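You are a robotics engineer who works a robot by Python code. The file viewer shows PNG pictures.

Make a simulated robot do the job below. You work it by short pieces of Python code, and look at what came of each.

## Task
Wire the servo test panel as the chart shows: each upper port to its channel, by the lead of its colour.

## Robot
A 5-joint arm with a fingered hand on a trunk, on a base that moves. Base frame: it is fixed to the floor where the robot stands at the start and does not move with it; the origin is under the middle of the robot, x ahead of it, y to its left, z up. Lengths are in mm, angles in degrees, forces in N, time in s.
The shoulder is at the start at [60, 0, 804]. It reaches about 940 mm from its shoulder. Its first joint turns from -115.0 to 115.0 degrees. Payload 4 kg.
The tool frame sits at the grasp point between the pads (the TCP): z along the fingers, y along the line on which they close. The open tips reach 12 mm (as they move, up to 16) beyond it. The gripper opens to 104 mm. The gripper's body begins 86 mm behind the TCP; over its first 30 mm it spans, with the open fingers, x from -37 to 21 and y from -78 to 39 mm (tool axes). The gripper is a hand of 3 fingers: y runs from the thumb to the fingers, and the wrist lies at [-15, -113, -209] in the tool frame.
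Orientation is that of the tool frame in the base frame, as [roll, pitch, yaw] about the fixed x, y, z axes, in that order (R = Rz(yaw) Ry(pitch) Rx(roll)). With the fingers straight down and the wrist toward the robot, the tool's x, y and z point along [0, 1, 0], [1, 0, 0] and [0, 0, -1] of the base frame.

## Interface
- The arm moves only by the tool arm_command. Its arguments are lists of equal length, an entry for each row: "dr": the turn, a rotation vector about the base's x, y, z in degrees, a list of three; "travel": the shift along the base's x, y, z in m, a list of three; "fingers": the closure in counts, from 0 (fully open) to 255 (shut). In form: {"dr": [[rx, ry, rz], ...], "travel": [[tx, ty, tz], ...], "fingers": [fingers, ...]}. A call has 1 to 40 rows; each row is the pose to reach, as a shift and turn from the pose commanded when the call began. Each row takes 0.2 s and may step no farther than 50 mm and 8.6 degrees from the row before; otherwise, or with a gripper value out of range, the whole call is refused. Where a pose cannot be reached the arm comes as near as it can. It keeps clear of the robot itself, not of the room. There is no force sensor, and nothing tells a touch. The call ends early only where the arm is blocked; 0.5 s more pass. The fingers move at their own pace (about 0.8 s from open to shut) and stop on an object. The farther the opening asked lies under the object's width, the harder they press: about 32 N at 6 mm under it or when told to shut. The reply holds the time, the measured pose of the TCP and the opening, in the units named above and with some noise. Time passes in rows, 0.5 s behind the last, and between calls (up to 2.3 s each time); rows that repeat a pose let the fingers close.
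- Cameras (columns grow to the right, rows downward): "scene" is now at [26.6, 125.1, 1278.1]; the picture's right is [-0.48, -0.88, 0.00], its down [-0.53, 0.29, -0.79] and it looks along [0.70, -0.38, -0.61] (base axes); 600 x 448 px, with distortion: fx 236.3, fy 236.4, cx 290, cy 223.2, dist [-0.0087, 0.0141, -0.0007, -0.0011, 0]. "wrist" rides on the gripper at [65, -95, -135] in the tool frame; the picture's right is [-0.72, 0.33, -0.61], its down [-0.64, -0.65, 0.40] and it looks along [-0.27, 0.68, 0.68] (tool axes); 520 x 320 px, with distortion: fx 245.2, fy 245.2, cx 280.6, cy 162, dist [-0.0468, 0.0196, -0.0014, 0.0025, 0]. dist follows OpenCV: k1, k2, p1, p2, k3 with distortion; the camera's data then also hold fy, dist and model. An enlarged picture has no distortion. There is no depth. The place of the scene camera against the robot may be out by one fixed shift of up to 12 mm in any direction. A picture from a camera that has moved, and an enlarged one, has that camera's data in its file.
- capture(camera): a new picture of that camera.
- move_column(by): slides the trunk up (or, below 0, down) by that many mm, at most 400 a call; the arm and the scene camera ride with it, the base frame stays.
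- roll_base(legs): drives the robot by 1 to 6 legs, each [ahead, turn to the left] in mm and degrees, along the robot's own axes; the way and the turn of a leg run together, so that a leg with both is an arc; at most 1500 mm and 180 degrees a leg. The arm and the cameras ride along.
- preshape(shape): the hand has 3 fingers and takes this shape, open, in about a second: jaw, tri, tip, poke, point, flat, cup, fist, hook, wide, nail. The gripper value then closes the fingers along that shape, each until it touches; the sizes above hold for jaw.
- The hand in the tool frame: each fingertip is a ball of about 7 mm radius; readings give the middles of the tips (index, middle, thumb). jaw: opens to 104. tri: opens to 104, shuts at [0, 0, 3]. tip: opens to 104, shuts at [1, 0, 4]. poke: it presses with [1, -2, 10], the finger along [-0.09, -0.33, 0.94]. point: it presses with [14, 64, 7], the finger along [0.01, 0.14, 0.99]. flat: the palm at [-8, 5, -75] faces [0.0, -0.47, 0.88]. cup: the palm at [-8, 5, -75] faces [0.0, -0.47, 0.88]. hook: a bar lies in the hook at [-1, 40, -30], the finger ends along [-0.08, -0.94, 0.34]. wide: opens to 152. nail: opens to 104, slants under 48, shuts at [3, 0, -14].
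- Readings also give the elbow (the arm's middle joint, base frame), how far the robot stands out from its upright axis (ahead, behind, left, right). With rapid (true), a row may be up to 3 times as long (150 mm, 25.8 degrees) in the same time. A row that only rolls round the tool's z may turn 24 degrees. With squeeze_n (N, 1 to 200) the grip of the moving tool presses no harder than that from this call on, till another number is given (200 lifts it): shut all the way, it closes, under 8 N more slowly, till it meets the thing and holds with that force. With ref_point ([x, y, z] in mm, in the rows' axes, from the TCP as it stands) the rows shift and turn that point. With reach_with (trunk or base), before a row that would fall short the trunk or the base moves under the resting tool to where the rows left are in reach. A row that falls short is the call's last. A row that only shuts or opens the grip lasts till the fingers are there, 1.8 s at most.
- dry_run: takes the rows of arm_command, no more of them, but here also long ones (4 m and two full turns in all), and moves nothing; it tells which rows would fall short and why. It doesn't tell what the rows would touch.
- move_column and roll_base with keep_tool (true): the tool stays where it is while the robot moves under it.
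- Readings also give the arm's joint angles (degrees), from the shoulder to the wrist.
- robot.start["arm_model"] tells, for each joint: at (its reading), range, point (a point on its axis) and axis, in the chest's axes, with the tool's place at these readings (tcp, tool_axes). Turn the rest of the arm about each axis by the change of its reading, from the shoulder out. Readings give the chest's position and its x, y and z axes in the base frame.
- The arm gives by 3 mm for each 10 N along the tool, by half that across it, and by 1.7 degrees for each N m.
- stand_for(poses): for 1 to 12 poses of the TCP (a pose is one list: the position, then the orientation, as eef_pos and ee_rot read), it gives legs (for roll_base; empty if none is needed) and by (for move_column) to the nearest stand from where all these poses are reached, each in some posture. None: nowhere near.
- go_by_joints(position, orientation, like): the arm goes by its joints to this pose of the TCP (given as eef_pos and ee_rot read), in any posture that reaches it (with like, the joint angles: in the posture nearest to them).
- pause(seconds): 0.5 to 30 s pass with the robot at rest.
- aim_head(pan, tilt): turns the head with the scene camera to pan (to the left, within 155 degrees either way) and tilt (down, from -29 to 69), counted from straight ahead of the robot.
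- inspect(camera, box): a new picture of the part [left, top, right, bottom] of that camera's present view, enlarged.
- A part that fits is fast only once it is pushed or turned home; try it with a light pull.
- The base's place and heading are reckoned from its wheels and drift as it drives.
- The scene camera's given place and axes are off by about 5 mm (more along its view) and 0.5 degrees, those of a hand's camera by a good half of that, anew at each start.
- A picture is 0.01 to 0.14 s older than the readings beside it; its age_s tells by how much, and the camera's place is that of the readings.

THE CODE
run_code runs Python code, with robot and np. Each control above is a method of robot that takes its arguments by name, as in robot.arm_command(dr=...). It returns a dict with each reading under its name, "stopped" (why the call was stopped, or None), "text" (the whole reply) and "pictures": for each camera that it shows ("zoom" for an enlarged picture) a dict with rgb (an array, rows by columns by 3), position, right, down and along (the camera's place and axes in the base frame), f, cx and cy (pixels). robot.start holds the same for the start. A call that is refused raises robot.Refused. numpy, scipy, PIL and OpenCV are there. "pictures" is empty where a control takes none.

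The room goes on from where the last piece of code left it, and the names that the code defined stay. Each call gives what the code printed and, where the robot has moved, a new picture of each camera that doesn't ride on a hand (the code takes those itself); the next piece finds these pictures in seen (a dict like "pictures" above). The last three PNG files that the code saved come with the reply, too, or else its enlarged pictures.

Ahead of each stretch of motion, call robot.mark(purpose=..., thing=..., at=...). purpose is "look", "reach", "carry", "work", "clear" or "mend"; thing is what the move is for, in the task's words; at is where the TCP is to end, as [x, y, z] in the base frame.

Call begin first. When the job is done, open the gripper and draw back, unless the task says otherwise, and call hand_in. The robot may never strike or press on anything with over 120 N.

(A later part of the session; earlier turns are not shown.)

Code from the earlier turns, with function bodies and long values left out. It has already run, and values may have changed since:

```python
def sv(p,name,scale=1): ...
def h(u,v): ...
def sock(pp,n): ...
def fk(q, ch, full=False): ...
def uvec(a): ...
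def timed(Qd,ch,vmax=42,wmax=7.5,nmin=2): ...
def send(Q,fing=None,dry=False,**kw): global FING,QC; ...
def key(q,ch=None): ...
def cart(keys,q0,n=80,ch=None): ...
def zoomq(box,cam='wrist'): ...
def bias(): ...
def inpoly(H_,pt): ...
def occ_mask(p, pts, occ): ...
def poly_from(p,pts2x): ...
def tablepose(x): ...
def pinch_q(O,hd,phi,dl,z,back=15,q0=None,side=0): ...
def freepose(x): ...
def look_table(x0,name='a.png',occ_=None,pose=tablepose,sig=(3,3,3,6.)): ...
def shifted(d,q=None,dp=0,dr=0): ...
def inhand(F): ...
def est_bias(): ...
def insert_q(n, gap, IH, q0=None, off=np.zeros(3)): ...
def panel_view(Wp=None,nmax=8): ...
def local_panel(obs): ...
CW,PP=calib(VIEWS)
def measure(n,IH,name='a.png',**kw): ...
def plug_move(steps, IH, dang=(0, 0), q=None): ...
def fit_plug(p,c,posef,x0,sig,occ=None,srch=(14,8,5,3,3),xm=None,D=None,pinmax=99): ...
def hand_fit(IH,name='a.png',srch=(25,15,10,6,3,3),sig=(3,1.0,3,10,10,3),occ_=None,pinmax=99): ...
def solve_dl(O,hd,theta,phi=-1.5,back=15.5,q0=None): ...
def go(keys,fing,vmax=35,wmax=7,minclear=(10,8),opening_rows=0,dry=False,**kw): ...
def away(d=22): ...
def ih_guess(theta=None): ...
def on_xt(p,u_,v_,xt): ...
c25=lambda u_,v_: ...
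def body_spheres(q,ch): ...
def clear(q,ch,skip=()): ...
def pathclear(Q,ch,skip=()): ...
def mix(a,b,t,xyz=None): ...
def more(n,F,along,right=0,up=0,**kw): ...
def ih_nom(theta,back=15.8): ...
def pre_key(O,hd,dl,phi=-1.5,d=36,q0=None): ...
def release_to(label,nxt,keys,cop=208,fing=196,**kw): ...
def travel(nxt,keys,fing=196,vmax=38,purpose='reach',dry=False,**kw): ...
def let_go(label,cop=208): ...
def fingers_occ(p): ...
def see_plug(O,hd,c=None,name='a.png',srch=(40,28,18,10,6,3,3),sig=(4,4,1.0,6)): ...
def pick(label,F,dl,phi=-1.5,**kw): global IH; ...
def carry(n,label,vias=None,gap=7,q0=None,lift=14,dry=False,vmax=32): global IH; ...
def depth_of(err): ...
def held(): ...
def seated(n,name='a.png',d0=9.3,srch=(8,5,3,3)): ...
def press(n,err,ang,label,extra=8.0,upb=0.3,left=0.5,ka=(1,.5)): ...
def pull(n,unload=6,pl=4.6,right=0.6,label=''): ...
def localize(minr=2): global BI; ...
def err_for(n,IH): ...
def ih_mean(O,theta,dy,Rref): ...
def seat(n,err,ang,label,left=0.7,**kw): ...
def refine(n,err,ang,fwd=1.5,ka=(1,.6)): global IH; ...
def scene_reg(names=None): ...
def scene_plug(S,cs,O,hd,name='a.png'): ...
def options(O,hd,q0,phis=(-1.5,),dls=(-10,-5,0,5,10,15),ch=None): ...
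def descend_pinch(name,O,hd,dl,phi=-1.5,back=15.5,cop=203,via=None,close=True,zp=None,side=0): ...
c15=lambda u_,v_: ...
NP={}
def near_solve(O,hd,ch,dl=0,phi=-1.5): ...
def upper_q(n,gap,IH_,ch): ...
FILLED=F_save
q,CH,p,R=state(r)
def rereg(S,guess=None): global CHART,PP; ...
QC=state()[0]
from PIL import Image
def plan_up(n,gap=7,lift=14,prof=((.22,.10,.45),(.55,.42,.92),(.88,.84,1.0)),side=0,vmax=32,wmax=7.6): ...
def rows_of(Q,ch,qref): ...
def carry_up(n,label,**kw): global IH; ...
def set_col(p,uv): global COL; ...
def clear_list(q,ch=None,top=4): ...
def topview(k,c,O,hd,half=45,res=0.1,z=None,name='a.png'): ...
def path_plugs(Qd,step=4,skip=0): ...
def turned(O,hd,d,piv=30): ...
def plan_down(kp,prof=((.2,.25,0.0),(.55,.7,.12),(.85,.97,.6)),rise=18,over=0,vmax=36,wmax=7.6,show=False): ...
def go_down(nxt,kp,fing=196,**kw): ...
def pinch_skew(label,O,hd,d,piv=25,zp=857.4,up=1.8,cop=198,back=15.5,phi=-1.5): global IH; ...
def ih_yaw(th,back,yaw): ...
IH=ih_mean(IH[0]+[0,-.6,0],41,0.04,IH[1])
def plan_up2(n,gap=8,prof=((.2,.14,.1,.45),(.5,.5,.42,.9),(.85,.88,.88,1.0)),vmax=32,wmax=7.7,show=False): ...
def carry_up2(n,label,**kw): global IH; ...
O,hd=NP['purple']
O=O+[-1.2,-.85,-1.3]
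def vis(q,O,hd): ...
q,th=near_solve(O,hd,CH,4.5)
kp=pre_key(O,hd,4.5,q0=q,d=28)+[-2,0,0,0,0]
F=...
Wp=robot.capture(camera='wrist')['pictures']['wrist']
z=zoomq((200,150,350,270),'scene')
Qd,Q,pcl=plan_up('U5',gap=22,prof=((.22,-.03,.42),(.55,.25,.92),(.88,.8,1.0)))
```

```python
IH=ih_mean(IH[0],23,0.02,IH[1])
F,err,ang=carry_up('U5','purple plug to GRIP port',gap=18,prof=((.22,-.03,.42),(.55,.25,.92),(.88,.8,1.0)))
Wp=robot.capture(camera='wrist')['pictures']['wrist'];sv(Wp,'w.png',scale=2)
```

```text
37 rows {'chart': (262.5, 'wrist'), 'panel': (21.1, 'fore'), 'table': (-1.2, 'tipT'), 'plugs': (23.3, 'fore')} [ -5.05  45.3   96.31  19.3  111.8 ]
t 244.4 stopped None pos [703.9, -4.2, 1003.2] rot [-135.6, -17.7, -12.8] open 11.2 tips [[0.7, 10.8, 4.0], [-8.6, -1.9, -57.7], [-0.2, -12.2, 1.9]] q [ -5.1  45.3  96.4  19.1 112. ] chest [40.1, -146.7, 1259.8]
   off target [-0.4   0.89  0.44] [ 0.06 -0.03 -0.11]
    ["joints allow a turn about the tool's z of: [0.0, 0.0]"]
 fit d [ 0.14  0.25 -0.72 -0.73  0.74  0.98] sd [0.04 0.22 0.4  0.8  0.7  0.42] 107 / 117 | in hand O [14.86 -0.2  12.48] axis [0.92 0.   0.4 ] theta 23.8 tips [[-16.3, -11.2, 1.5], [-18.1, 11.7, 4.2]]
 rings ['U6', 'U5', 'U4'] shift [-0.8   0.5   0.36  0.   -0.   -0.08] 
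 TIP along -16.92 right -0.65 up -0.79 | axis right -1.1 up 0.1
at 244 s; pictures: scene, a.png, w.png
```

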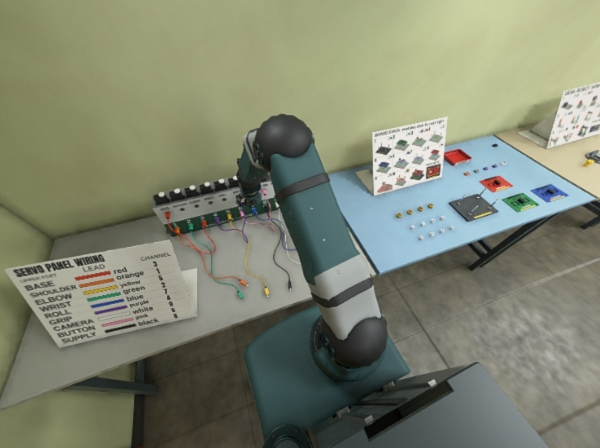

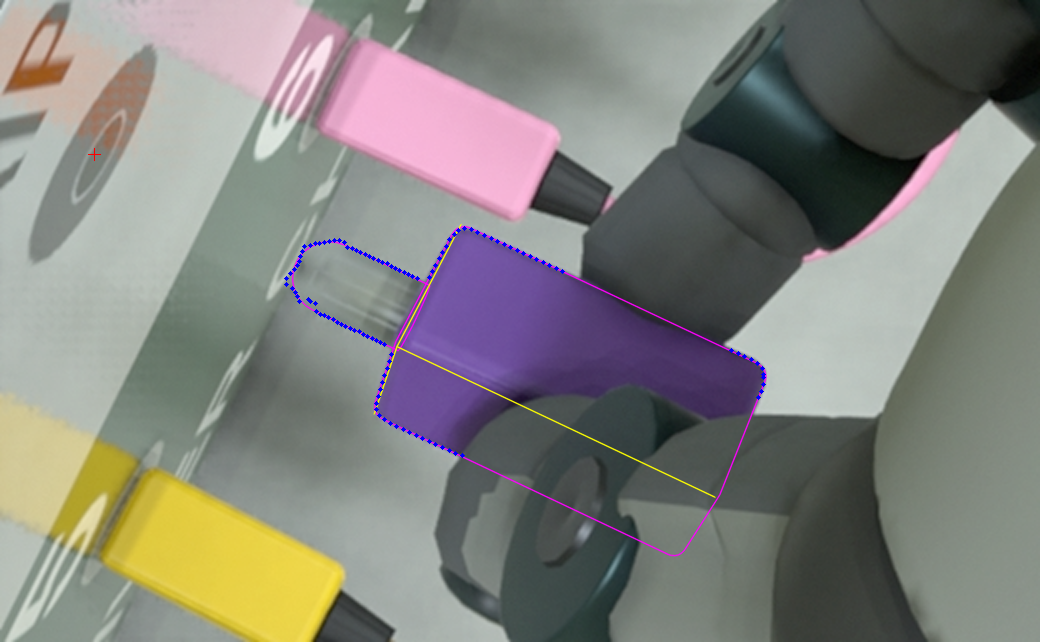

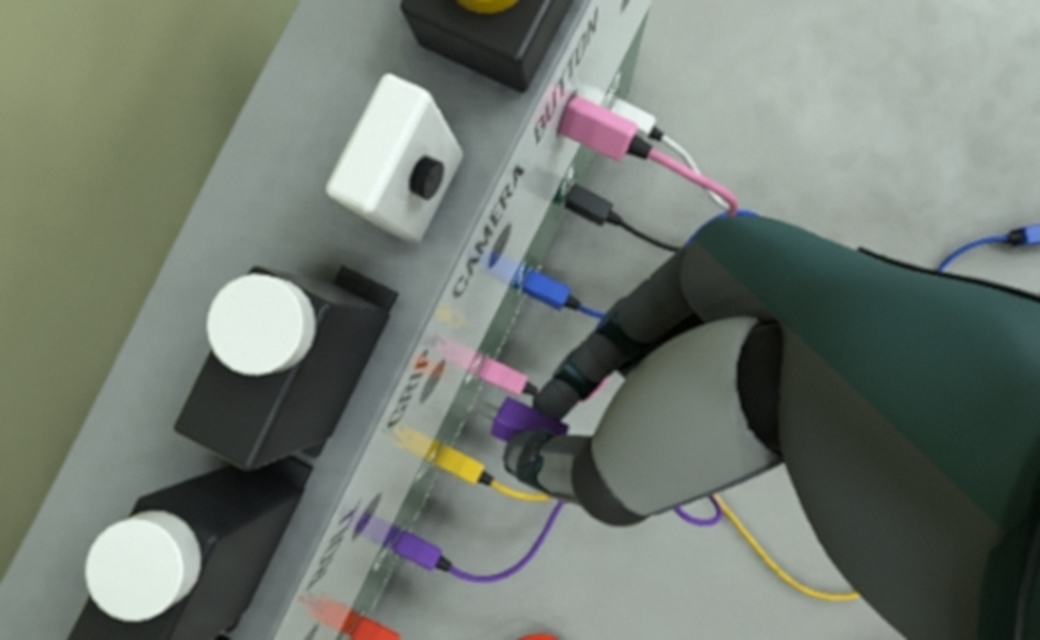

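```python
err2=err.copy();err2[2]=-0.6
try:
    F=press('U5',err2,ang,'purple plug into GRIP port',left=0.7)
except Exception as e: print('ERR',e)
k=zoomq((215,175,305,240));sv(k,'a.png',scale=2)
```

```text
t 246.4 stopped None pos [734.0, -2.8, 1004.4] rot [-135.3, -17.4, -14.1] open 10.4 tips [[0.7, 10.8, 4.0], [-8.6, -1.9, -57.7], [-0.5, -10.3, 2.0]] q [ -4.8  49.   88.6  23.4 112.9] chest [38.6, -147.6, 1259.1]
   off target [-4.46  0.17  0.73] [0.02 0.1  0.13]
    ["joints allow a turn about the tool's z of: [0.0, 0.0]"]
 SEATED U5 depth 8.76 [-0.12  0.22  0.01  0.58  2.76] 59 / 59 axis right -2.5 up 1.3 cam bias [-4.14 -0.31  0.68]
at 246 s; pictures: scene, b.png, a.png
```

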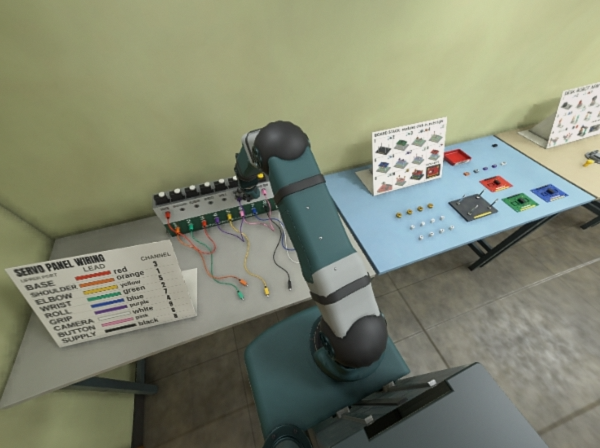

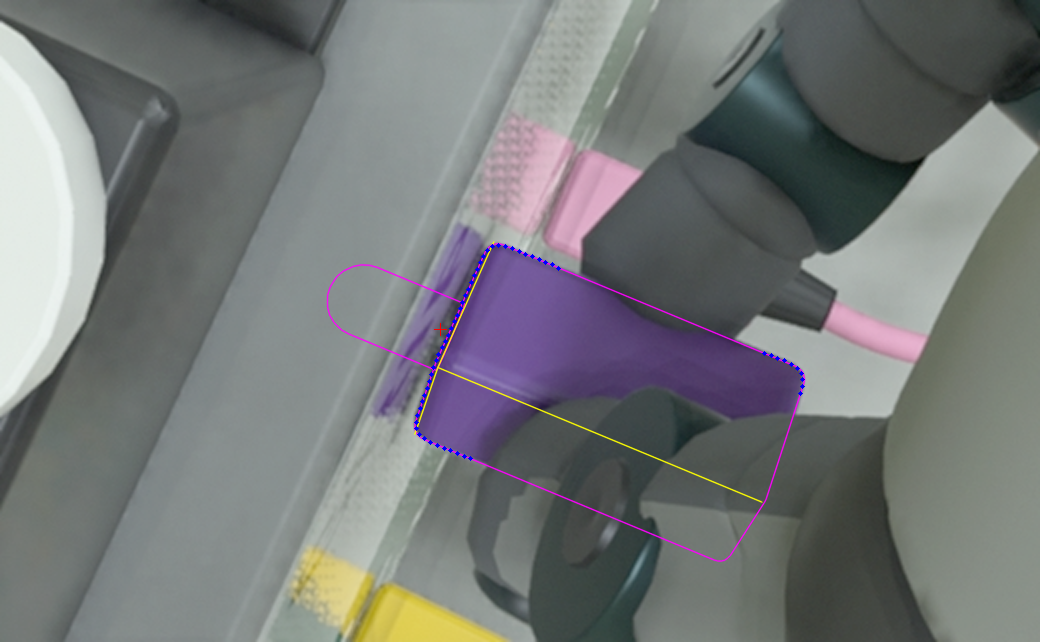

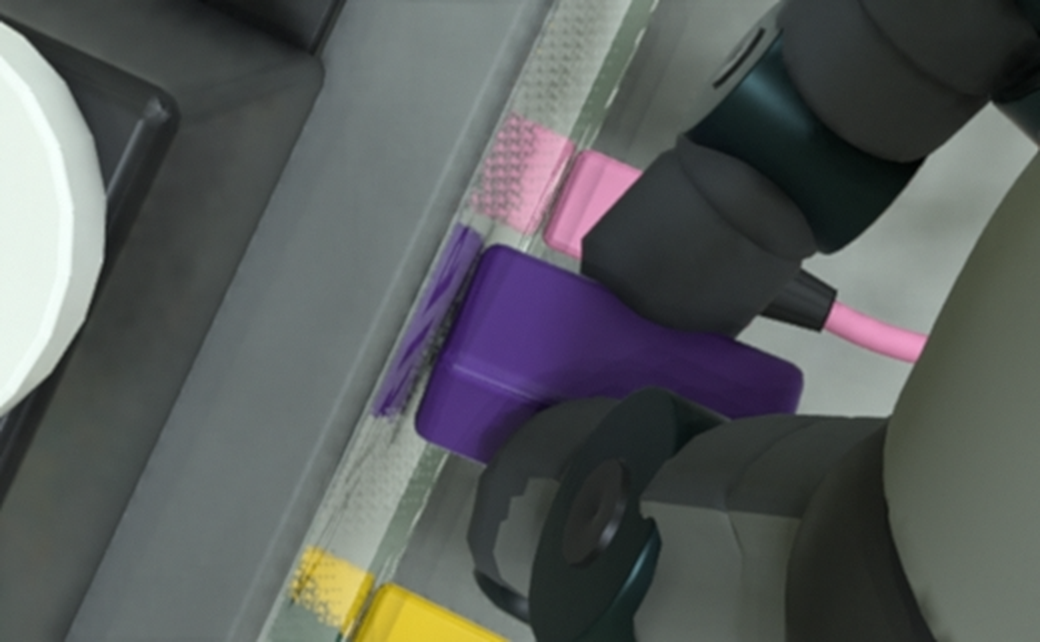

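```python
F=pull('U5',label='purple plug in GRIP port',right=1.3)
k=zoomq((215,175,305,240));sv(k,'b.png',scale=2)
z=zoomq((190,150,340,290),'scene');sv(z,'c.png',scale=2)
```

```text
t 247.1 stopped None pos [732.6, -2.3, 1004.0] rot [-135.3, -17.7, -14.3] open 10.4 tips [[0.9, 10.0, 2.5], [-8.6, -1.9, -57.7], [0.6, -11.0, 1.3]] q [ -4.8  48.5  89.6  22.6 113. ] chest [39.2, -147.6, 1258.8]
   off target [0.08 2.21 0.33] [-0.04 -0.19 -0.07]
    ["joints allow a turn about the tool's z of: [0.0, 0.0]"]
t 247.9 stopped None pos [730.3, -2.8, 1005.0] rot [-135.1, -17.8, -14.3] open 12.1 tips [[1.1, 10.3, 2.4], [-9.0, -2.9, -56.8], [2.3, -13.2, 3.1]] q [ -4.8  48.   90.7  21.8 113. ] chest [40.2, -147.5, 1259.6]
   off target [2.38 1.9  1.33] [ 0.1  -0.34 -0.01]
    ["joints allow a turn about the tool's z of: [0.0, 0.0]"]
 SEATED U5 depth 8.52 [-0.18  0.43  1.17  0.42 -1.22] 68 / 68 axis right 0.7 up -1.1 cam bias [1.71 1.19 1.37]
at 248 s; pictures: scene, a.png, b.png, c.png
```

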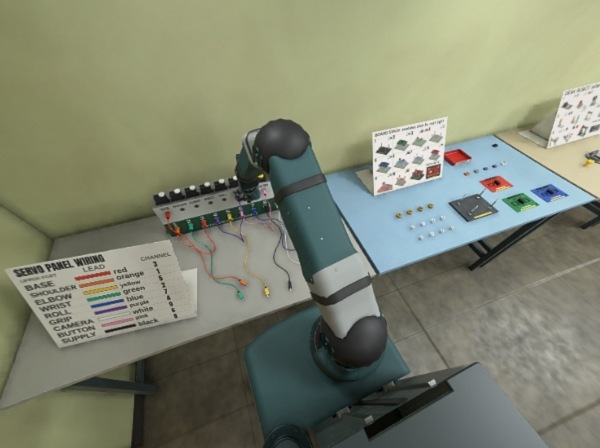

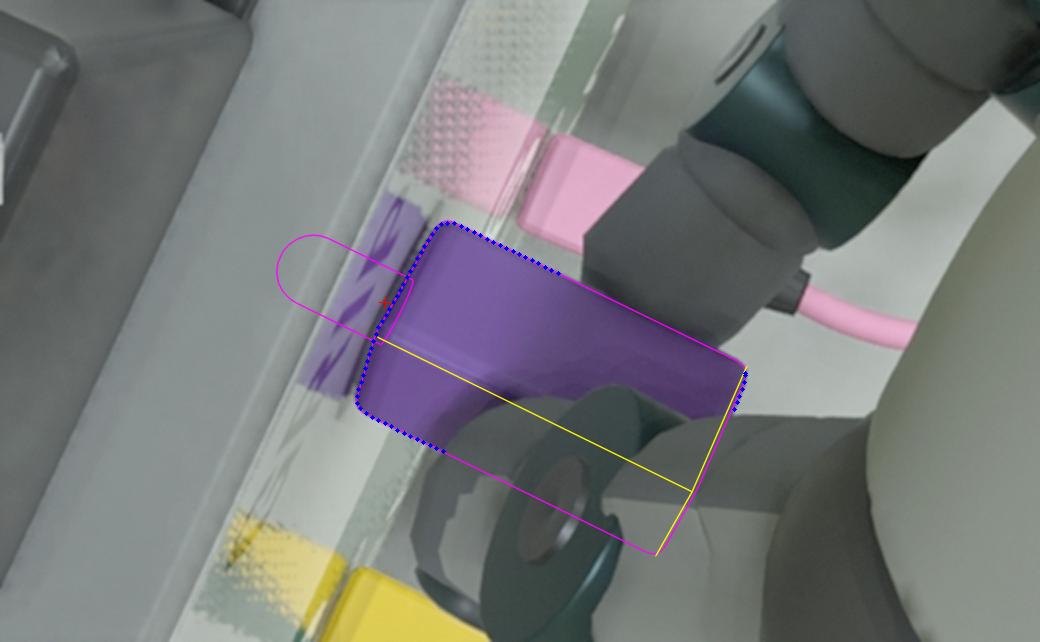

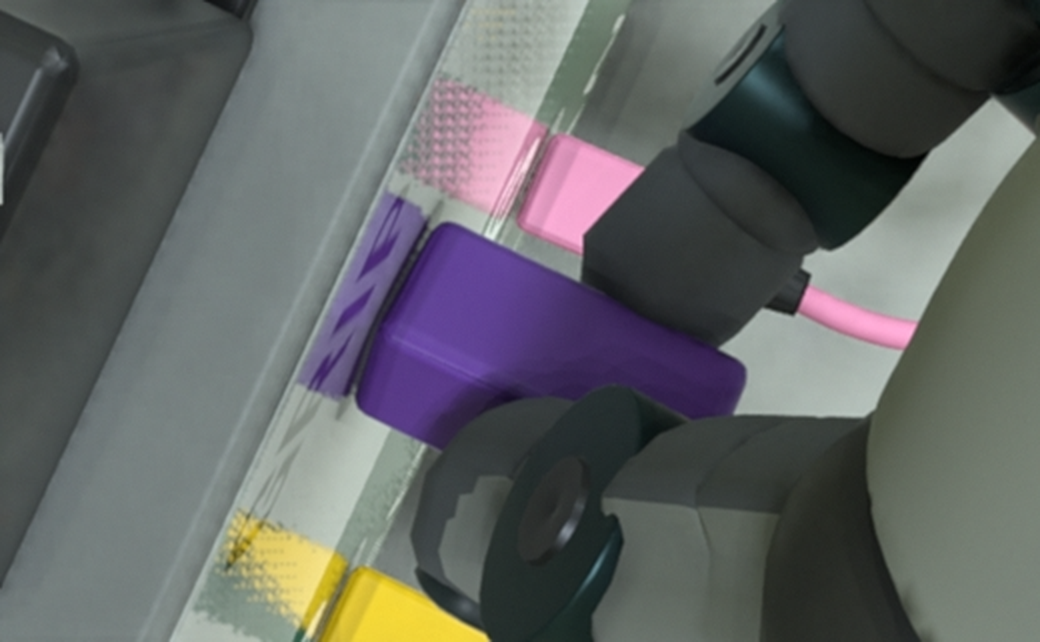

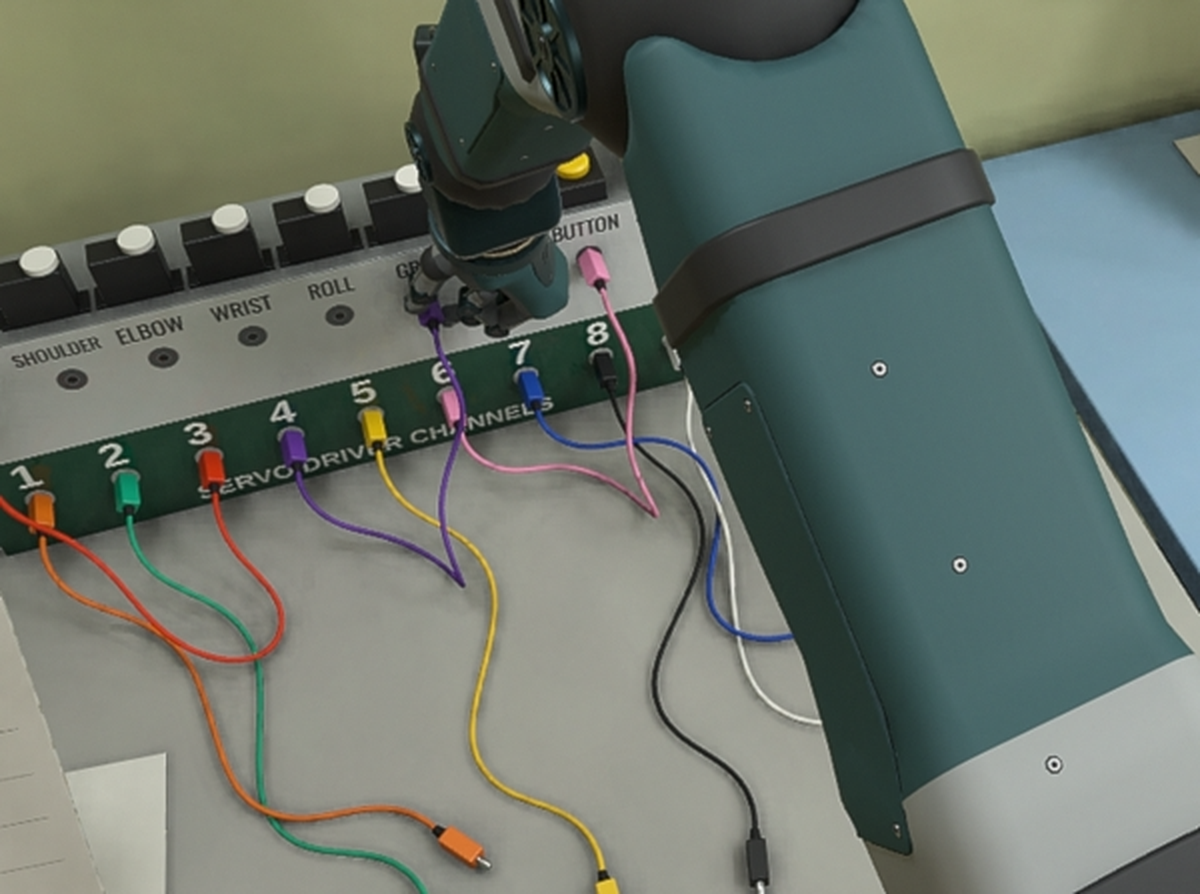

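```python
FILLED.add('U5');COL=None
z=zoomq((235,185,335,260),'scene');z1=z
im=Image.fromarray(z['rgb']).crop((130,20,380,400)).resize((1000,1520),Image.LANCZOS);im.save('a.png')
Wp=robot.capture(camera='wrist')['pictures']['wrist'];sv(Wp,'w.png',scale=2)
```

```text
at 248 s; pictures: a.png, w.png
```

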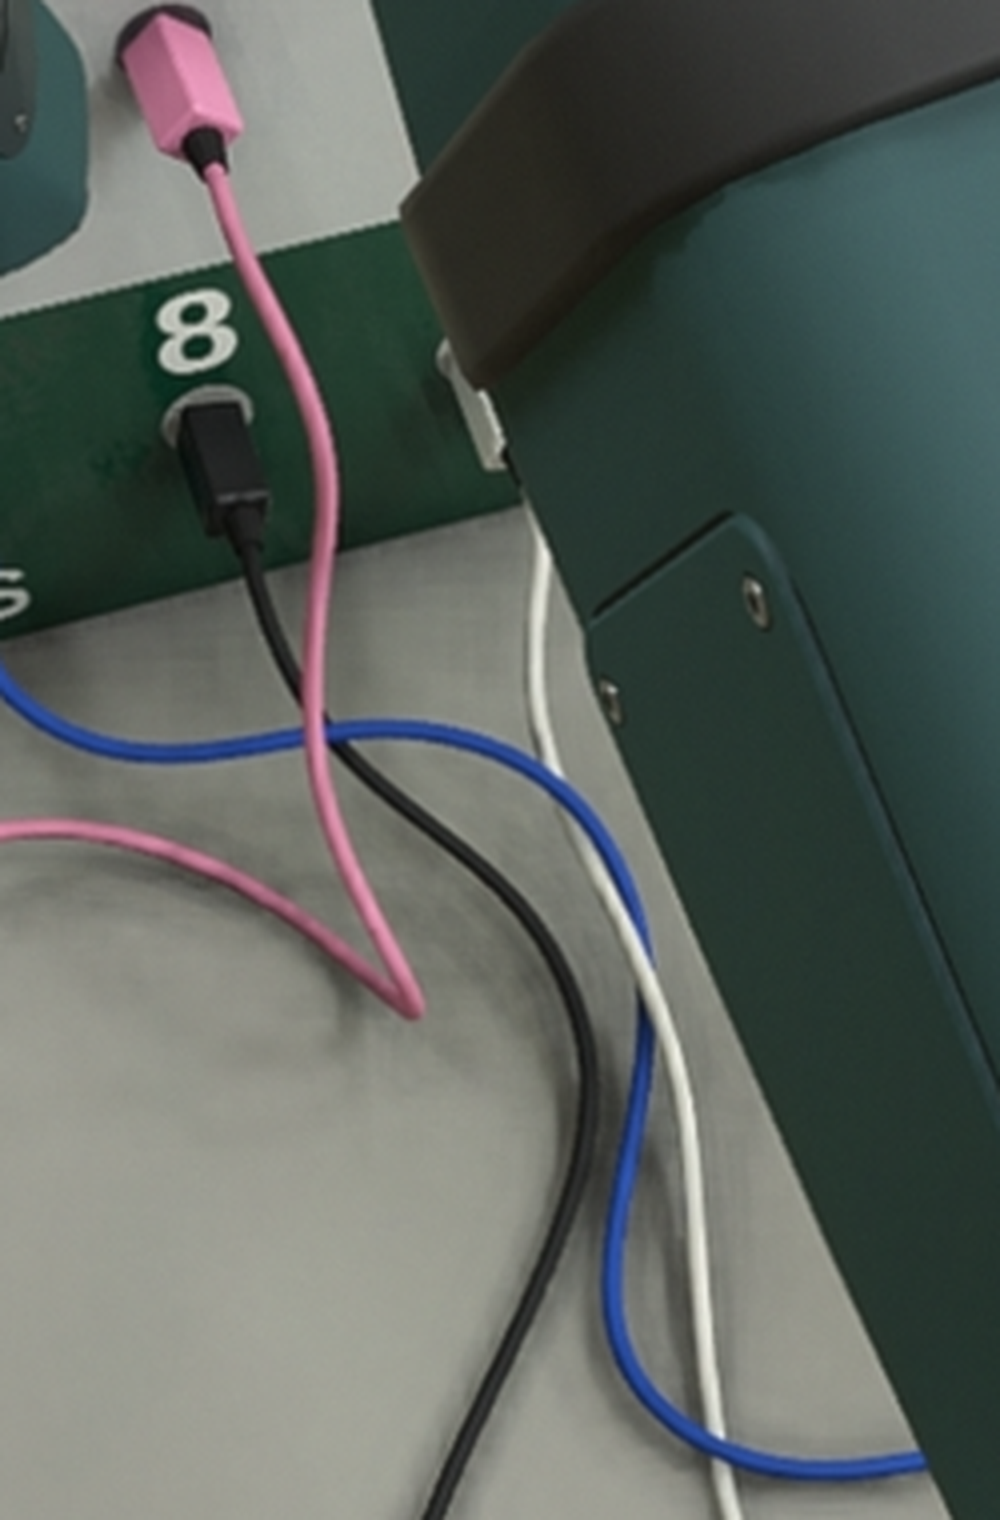

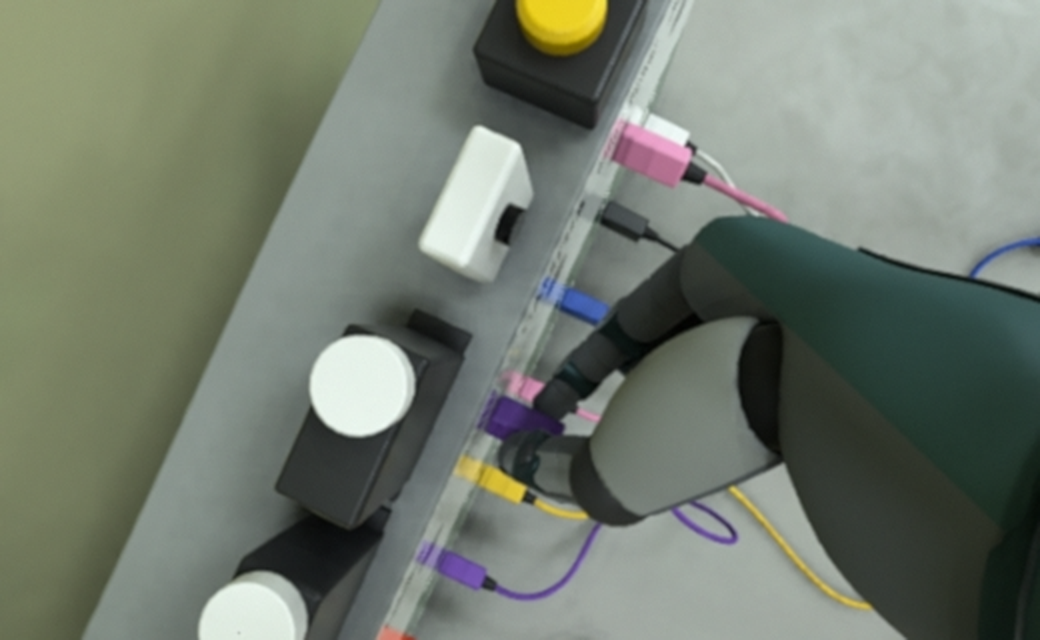

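```python
def rigid_list(q,ch=None,top=3):
    ch=ch or CH;u=uvec(PP[3]);out=[]
    PS=[(n,sock(PP,n)-a_*u,r_) for n in FILLED for a_,r_ in ((6,7.8),(13,7.8),(20,7.8),(27,4),(32,3))]
    for nm,c_,r_ in body_spheres(q,ch):
        d,n=min((np.linalg.norm(c_-a_)-b_-r_,n) for n,a_,b_ in PS);out.append((round(float(d),1),nm,n))
    return sorted(out)[:top]
for n in ('U4','U6'):
  for th in (32,38,44,50):
    for back in (15.5,17.5):
        IH_=ih_nom(th,back);qu,e=upper_q(n,-9.4-2,IH_,CH);A=fk(qu,CH)[1]@IH_[1]
        print(n,th,back,qu,'roll %.0f'%np.degrees(np.arctan2(A[2,1],A[2,2])),rigid_list(qu,top=2),clear_list(qu,top=2))
O,hd=NP['blue']
for dl in (0,4,8,12):
    q,th=near_solve(O,hd,CH,dl);print(dl,th,q,clear(q,CH)['panel'],clear_list(q,top=1))
```

```text
U4 32 15.5 [-10.05  48.7   92.59  12.98 124.92] roll 48 [(-6.2, 'prox', 'U5'), (-3.1, 'pip', 'U5')] [(-5.6, 'prox', 'U5'), (-3.7, 'pip', 'U5')]
U4 32 17.5 [-10.09  48.46  93.08  12.71 124.97] roll 48 [(-4.4, 'prox', 'U5'), (-2.9, 'pip', 'U5')] [(-6.4, 'prox', 'U5'), (-3.1, 'pip', 'U5')]
U4 38 15.5 [-10.33  48.26  96.46   4.95 130.41] roll 51 [(-2.4, 'prox', 'U5'), (0.4, 'pip', 'U5')] [(-7.3, 'prox', 'U5'), (-1.1, 'prox', 'U5')]
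U4 38 17.5 [-10.37  48.05  96.94   4.68 130.46] roll 51 [(-0.5, 'prox', 'U5'), (0.8, 'pip', 'U5')] [(-5.8, 'prox', 'U5'), (0.5, 'pip', 'U5')]
U4 44 15.5 [-10.65  48.35  99.66  -2.8  136.52] roll 56 [(4.0, 'prox', 'U5'), (5.5, 'pip', 'U5')] [(-3.6, 'prox', 'U5'), (-0.2, 'prox', 'U5')]
U4 44 17.5 [-10.7   48.15 100.12  -3.07 136.57] roll 56 [(5.6, 'prox', 'U5'), (6.2, 'pip', 'U5')] [(-5.2, 'prox', 'U5'), (1.0, 'prox', 'U5')]
U4 50 15.5 [-11.04  48.89 102.2  -10.16 143.37] roll 61 [(11.3, 'prox', 'U5'), (11.9, 'pip', 'U5')] [(-3.7, 'mcp', 'U5'), (-3.7, 'prox', 'U5')]
U4 50 17.5 [-11.08  48.71 102.65 -10.43 143.43] roll 61 [(12.6, 'pip', 'U5'), (12.7, 'prox', 'U5')] [(-3.7, 'prox', 'U5'), (-2.7, 'mcp', 'U5')]
U6 32 15.5 [  0.02  46.72  95.89  12.32 113.79] roll 43 [(-2.9, 'pip', 'U7'), (-2.5, 'prox', 'U7')] [(-3.5, 'pip', 'U7'), (-1.8, 'prox', 'U7')]
U6 32 17.5 [  0.01  46.49  96.37  12.07 113.8 ] roll 43 [(-2.7, 'pip', 'U7'), (-1.4, 'prox', 'U7')] [(-2.9, 'pip', 'U7'), (-1.8, 'prox', 'U7')]
U6 38 15.5 [ -0.21  46.26  99.69   4.55 118.75] roll 45 [(-2.2, 'prox', 'U7'), (-1.5, 'pip', 'U7')] [(-5.3, 'prox', 'U7'), (-1.5, 'pip', 'U7')]
U6 38 17.5 [ -0.22  46.05 100.16   4.3  118.76] roll 45 [(-0.9, 'pip', 'U7'), (-0.3, 'prox', 'U7')] [(-4.3, 'prox', 'U7'), (-0.9, 'pip', 'U7')]
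U6 44 15.5 [ -0.48  46.29 102.88  -2.93 124.22] roll 49 [(1.5, 'prox', 'U7'), (2.0, 'pip', 'U7')] [(-3.4, 'prox', 'U7'), (0.3, 'prox', 'U7')]
U6 44 17.5 [ -0.49  46.09 103.34  -3.19 124.23] roll 49 [(2.9, 'pip', 'U7'), (3.4, 'prox', 'U7')] [(-1.7, 'prox', 'U7'), (-0.7, 'prox', 'U7')]
U6 50 15.5 [ -0.79  46.76 105.47 -10.04 130.32] roll 52 [(7.1, 'pip', 'U7'), (7.1, 'prox', 'U7')] [(-7.8, 'prox', 'U7'), (1.4, 'prox', 'U7')]
U6 50 17.5 [ -0.81  46.58 105.91 -10.3  130.33] roll 52 [(8.0, 'pip', 'U7'), (8.8, 'prox', 'U7')] [(-8.2, 'prox', 'U7'), (-0.1, 'prox', 'U7')]
0 56.27752993923198 [  14.45   95.07   41.4   108.24 -113.11] (28.1, 'fore') [(51.0, 'wrist', 'L8')]
4 46.46140568144372 [  14.51   85.76   56.19   95.77 -120.99] (42.1, 'fore') [(69.9, 'wrist', 'L8')]
8 38.915582096069905 [  14.66   80.09   65.03   87.63 -127.9 ] (55.8, 'fore') [(84.1, 'fore', 'U7')]
12 32.692647964203395 [  14.87   76.08   71.28   81.65 -134.31] (68.3, 'fore') [(90.3, 'fore', 'U7')]
at 248 s; pictures: none, as the robot has not moved
```

```python
O,hd=NP['blue'];O=O+[0.5,0.3,-1.3];hd=-144.
q,th=near_solve(O,hd,CH,2);kp=pre_key(O,hd,2,q0=q,d=32);print(th)
Qd,Q,pcl=plan_down(kp,prof=((.2,.27,0.0),(.55,.72,.12),(.85,.98,.62)),over=10,wmax=8.0)
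assert path_plugs(Qd,skip=12)[0]>8
let_go('purple plug in GRIP port')
r=go_down('blue lead, loose plug',kp,prof=((.2,.27,0.0),(.55,.72,.12),(.85,.98,.62)),over=10,wmax=8.0)
F=see_plug(O,hd)
for i in range(2): F=see_plug(F['O'],F['x'][3])
Wp=robot.capture(camera='wrist')['pictures']['wrist'];sv(Wp,'w.png',scale=2)
z=zoomq((190,150,340,290),'scene');sv(z,'c.png',scale=2)
options(F['O'],F['x'][3],QC,dls=(-4,-2,0,2,4,6))
```

```text
45.63273698530826
32 rows {'chart': (270.7, 'wrist'), 'panel': (13.5, 'tipI'), 'table': (28.7, 'tipT'), 'plugs': (-4.5, 'tipT')} later (25.1, 'tipT', 'U5', 10)
t 249.0 stopped None pos [729.0, -2.4, 1004.1] rot [-135.2, -17.7, -14.2] open 20.6 tips [[0.6, 17.2, 3.2], [-9.4, -5.4, -52.5], [0.8, -16.8, 3.3]] q [ -4.8  47.9  90.9  21.9 113. ] chest [39.7, -147.6, 1259.6]
   off target [1.08 2.3  0.43] [ 0.03 -0.22  0.06]
    ["joints allow a turn about the tool's z of: [0.0, 0.0]"]
32 rows {'chart': (270.7, 'wrist'), 'panel': (13.5, 'tipI'), 'table': (28.7, 'tipT'), 'plugs': (-4.5, 'tipT')} later (25.1, 'tipT', 'U5', 10)
t 255.8 stopped None pos [496.4, -250.2, 886.7] rot [178.1, -45.2, -141.3] open 26.1 tips [[-0.2, 19.1, 3.7], [-8.6, -4.4, -47.1], [0.4, -20.2, 3.2]] q [  15.2   83.4   55.2   98.3 -122. ] chest [39.9, -147.7, 1259.6]
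   off target [-0.4   1.02  0.52] [-0.11 -0.12  0.03]
    ["joints allow a turn about the tool's z of: [0.0, 0.0]"]
 no rings; BI [0.42 1.5  0.67]
 plug [ 463.19 -251.64  855.5  -144.16] [0.33 0.11 0.42 0.16] 104 / 118 moved [-3.13  1.58]
 no rings; BI [0.4  1.62 0.59]
 plug [ 463.14 -251.5   855.39 -144.17] [0.33 0.11 0.42 0.16] 103 / 116 moved [-0.05  0.14]
 no rings; BI [0.39 1.69 0.55]
 plug [ 463.13 -251.44  855.35 -144.17] [0.33 0.11 0.42 0.16] 103 / 117 moved [-0.01  0.06]
 phi -1.5 -4:- -2:55 0:50 2:46 4:42 6:38
at 256 s; pictures: scene, a.png, w.png, c.png
```

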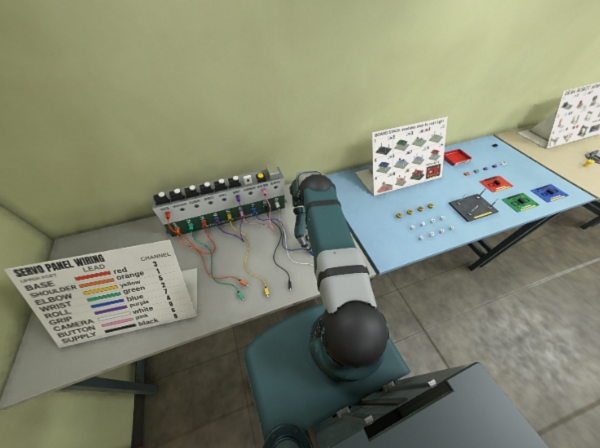

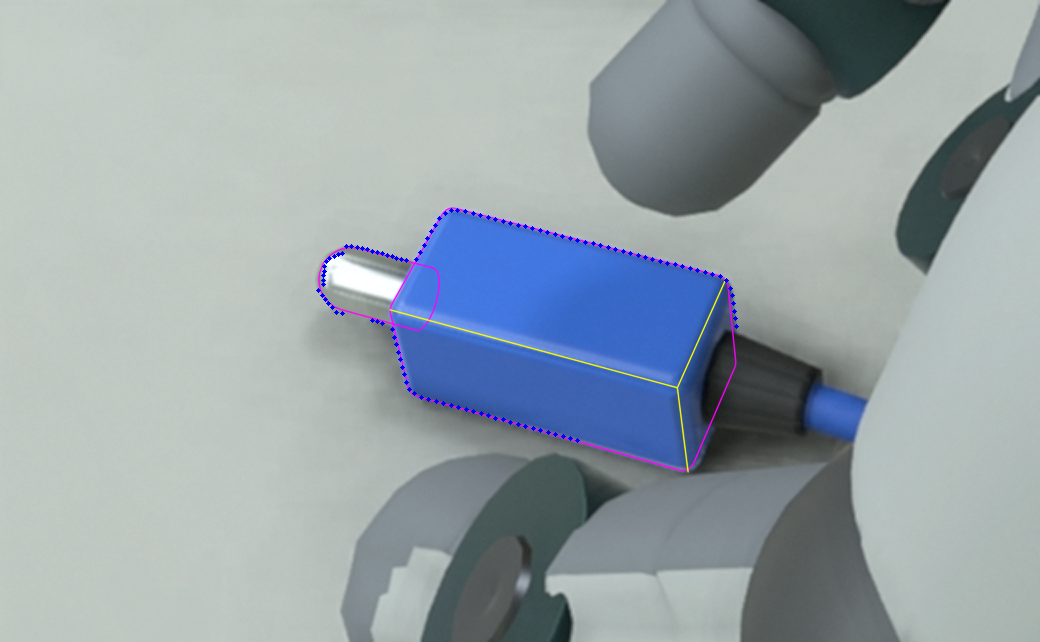

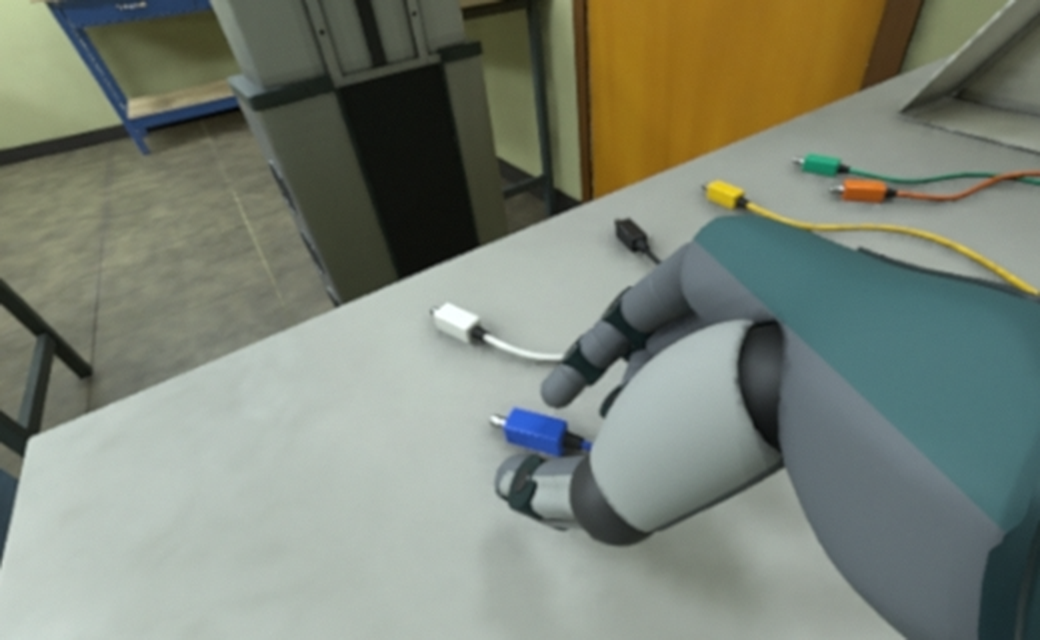

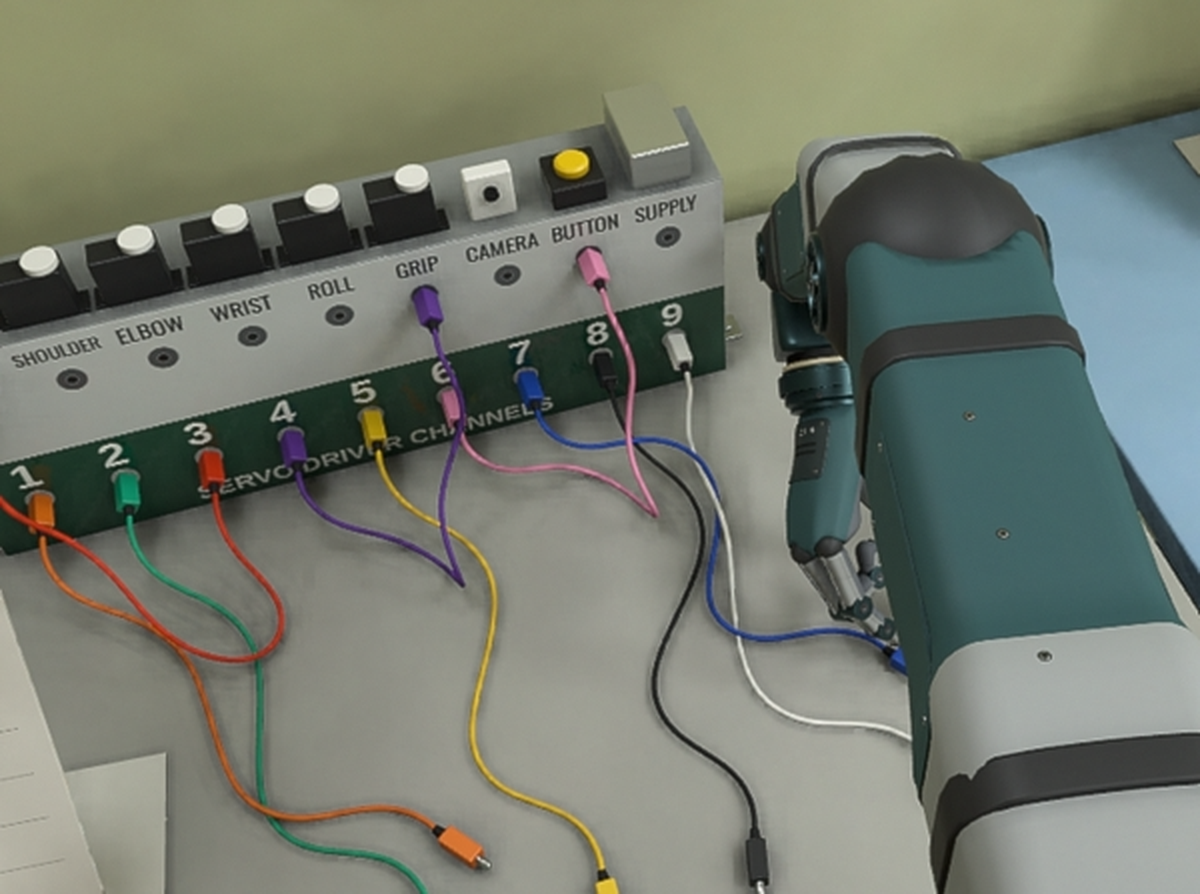

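```python
set_col(F['pic'],h(560,290))
F2=pinch_skew('blue lead, loose plug',F['O'],F['x'][3],2.0,zp=857.0,up=0.3,cop=202,back=16)
def plan_up3(n,gap=8,prof=((.2,.04,.08,.42),(.5,.3,.45,1.0),(.8,.66,.88,1.16),(.95,.9,.99,1.07)),vmax=32,wmax=8.0,show=False):
    qs=insert_q(n,gap,IH,q0=upper_q(n,gap,IH,CH)[0]);ks=key(qs);k0=key(QC);d=ks[:3]-k0[:3]
    keys=[k0,k0+[0,0,14,0,0]]+[mix(k0,ks,t,k0[:3]+d*[a_,b_,c_]) for t,a_,b_,c_ in prof]+[ks]
    Qd=cart(keys,QC,200);Q=timed(Qd,CH,vmax=vmax,wmax=wmax);pcl=pathclear(Qd[::3],CH);print(len(Q),'rows',pcl,path_plugs(Qd),qs)
    if show:
        for q in list(Q[::3])+[Q[-1]]:
            p,R,pts=fk(q,CH,True);print(q,p.round(),pts[3].round(),clear(q,CH)['chart'],clear(q,CH)['panel'],clear_list(q,top=1))
    return Qd,Q,pcl
Qd,Q,pcl=plan_up3('U4',show=True)
```

```text
colour [ 24.43 -62.69]
theta 45.9 {'chart': (389.3, 'fore'), 'panel': (35.3, 'fore'), 'table': (2.2, 'tipT'), 'plugs': (80.5, 'fore')} (71.8, 'wrist', 'L8', 48)
t 258.8 stopped None pos [479.8, -240.0, 859.2] rot [178.0, -45.9, -140.6] open 16.3 tips [[1.3, 12.0, 3.5], [-8.0, -3.8, -57.8], [2.2, -11.5, 2.4]] q [  14.2   85.1   57.6   94.6 -121.4] chest [39.7, -147.7, 1259.7]
   off target [1.61 2.3  1.07] [-0.12 -0.02  0.13]
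    ["joints allow a turn about the tool's z of: [0.0, 0.0]"]
 fit d [-0.11  0.68  3.07 -2.78  1.29 -1.79] sd [0.23 0.4  0.54 1.06 0.6  0.49] 70 / 86 | in hand O [11.37 -0.2  14.58] axis [0.68 0.03 0.73] theta 47.1 tips [[-14.6, -12.7, -0.5], [-15.5, 10.7, 2.1]]
held True
35 rows {'chart': (198.4, 'wrist'), 'panel': (28.4, 'tipI'), 'table': (-1.8, 'tipT'), 'plugs': (17.7, 'pip')} (-0.5, 'prox', 'U5', 196) [-11.28  47.35 106.06 -11.93 139.32]
[  14.45   83.51   59.41   94.39 -121.51] [ 478. -242.  868.] [ 677. -236. 1000.] (390.4, 'fore') (45.3, 'fore') [(77.0, 'wrist', 'L8')]
[  13.35   75.38   68.55   86.49 -102.72] [ 481. -235.  899.] [ 670. -224. 1044.] (390.9, 'fore') (47.9, 'fore') [(79.3, 'wrist', 'U7')]
[ 12.61  70.12  74.68  77.21 -79.87] [ 486. -225.  910.] [ 661. -215. 1071.] (389.6, 'palm') (59.6, 'fore') [(82.0, 'wrist', 'U7')]
[ 11.67  63.47  81.22  68.85 -56.8 ] [ 494. -208.  931.] [ 652. -205. 1109.] (386.6, 'cam') (73.6, 'fore') [(89.2, 'wrist', 'U7')]
[  9.16  55.72  87.11  61.78 -32.5 ] [ 511. -177.  961.] [ 644. -180. 1159.] (336.7, 'cam') (99.9, 'fore') [(67.3, 'palm', 'U7')]
[ 5.84 48.4  92.05 54.93 -7.39] [ 535. -137.  989.] [ 633. -148. 1207.] (293.6, 'cam') (110.4, 'palm') [(58.4, 'palm', 'U7')]
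[ 2.74 42.62 97.28 46.27 17.68] [ 558.  -97. 1005.] [ 613. -120. 1236.] (268.1, 'cam') (102.7, 'palm') [(58.8, 'mcp', 'U7')]
[ -1.28  38.16 102.54  35.95  43.58] [ 584.  -52. 1016.] [ 589.  -87. 1252.] (252.0, 'cam') (103.4, 'mcp') [(68.0, 'prox', 'U7')]
[ -5.33  36.01 106.72  24.4   69.48] [ 612.   -8. 1023.] [ 566.  -56. 1252.] (244.3, 'palm') (100.2, 'mcp') [(59.2, 'tipI', 'U5')]
[ -8.26  36.72 109.43  11.85  94.32] [ 642.   23. 1023.] [ 548.  -35. 1235.] (221.5, 'palm') (94.0, 'pip') [(38.1, 'tipI', 'U5')]
[-10.44  41.04 109.28  -1.17 118.43] [ 676.   44. 1014.] [ 541.  -18. 1201.] (207.1, 'wrist') (61.3, 'tipI') [(17.2, 'pip', 'U5')]
[-11.25  46.75 106.45 -11.13 137.69] [ 709.   51. 1001.] [ 546.  -10. 1165.] (198.5, 'wrist') (29.0, 'tipI') [(-3.3, 'prox', 'U5')]
[-11.28  47.35 106.06 -11.93 139.32] [ 712.   51. 1000.] [ 547.  -10. 1161.] (198.3, 'wrist') (26.0, 'tipI') [(-6.0, 'prox', 'U5')]
at 259 s; pictures: scene, a.png
```

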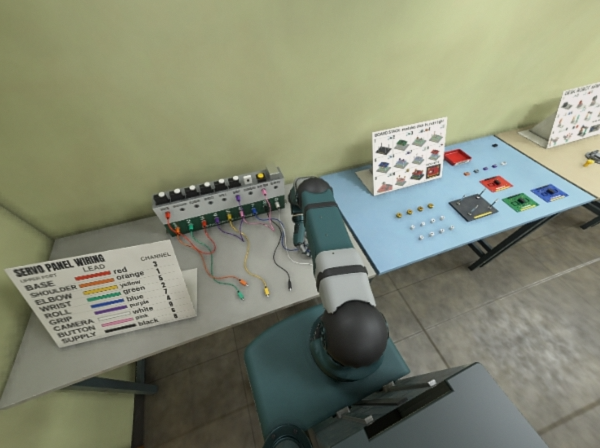

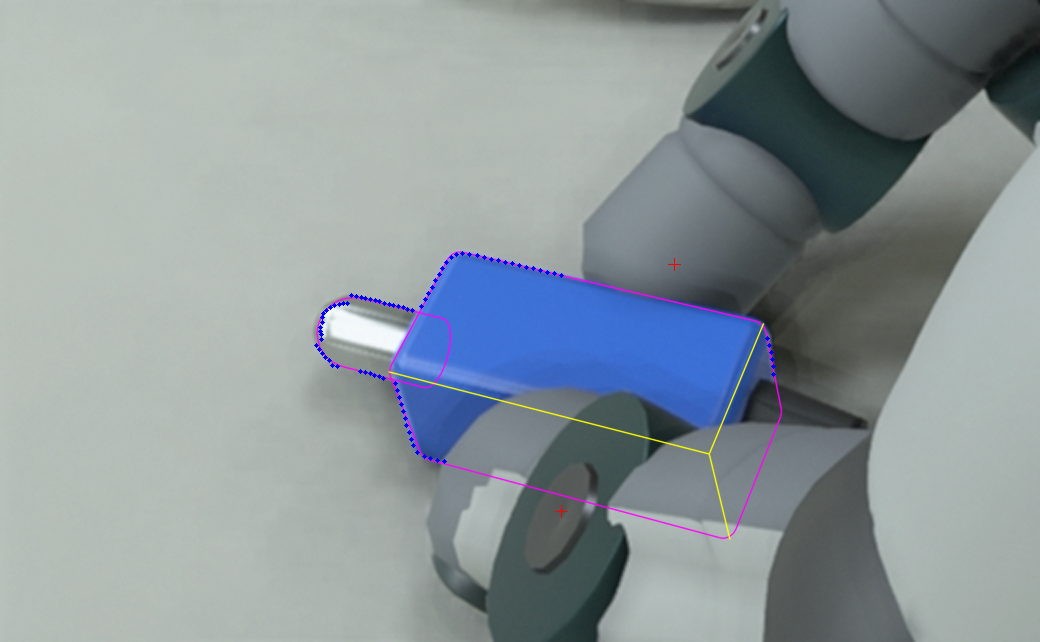

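```python
def carry_up3(n,label,**kw):
    global IH
    Qd,Q,pcl=plan_up3(n,**kw);assert pcl['chart'][0]>20 and pcl['panel'][0]>5 and pcl['plugs'][0]>1 and len(Q)<40
    robot.mark(purpose='carry',thing=label,at=fk(Q[-1],CH)[0].round().tolist())
    r=send(np.vstack([[QC],Q]),255,squeeze_n=15)
    F,err,ang=measure(n,IH,srch=(35,25,15,10,6,3,3),sig=(3,2,2,6,8,8));IH=inhand(F)
    Wp=robot.capture(camera='wrist')['pictures']['wrist'];sv(Wp,'w.png',scale=2)
    return F,err,ang
IH=ih_mean(IH[0]+[-.5,.4,.8],47,0.02,IH[1])
F,err,ang=carry_up3('U4','blue plug to ROLL port')
z=zoomq((190,150,340,290),'scene');sv(z,'c.png',scale=2)
```

```text
35 rows {'chart': (198.6, 'wrist'), 'panel': (28.8, 'tipI'), 'table': (-1.8, 'tipT'), 'plugs': (17.5, 'pip')} (0.3, 'prox', 'U5', 196) [-11.26  47.06 105.9  -10.88 139.62]
t 266.4 stopped None pos [713.5, 51.3, 999.9] rot [-112.1, -23.6, -39.5] open 11.6 tips [[0.7, 11.9, 4.0], [-7.4, -1.8, -59.5], [0.9, -10.8, 2.0]] q [-11.3  47.2 105.9 -11.3 139.4] chest [39.7, -147.5, 1259.6]
   off target [ 1.67  0.52 -0.85] [ 0.05 -0.22  0.24]
    ["joints allow a turn about the tool's z of: [0.0, 0.0]"]
 fit d [-0.19 -0.87 -2.26 -1.12  2.12  8.04] sd [0.22 0.31 0.49 1.05 0.55 0.43] 84 / 86 | in hand O [ 8.54 -0.9  17.11] axis [ 0.64 -0.12  0.76] theta 49.6 tips [[-16.5, -11.1, 1.8], [-15.2, 11.5, 4.8]]
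 rings ['U6', 'U4', 'U3'] shift [-0.98  1.07 -0.52  0.04  0.    0.05] 
 TIP along -7.37 right -2.82 up -0.67 | axis right -6.5 up 5.6
at 268 s; pictures: scene, a.png, w.png, c.png
```

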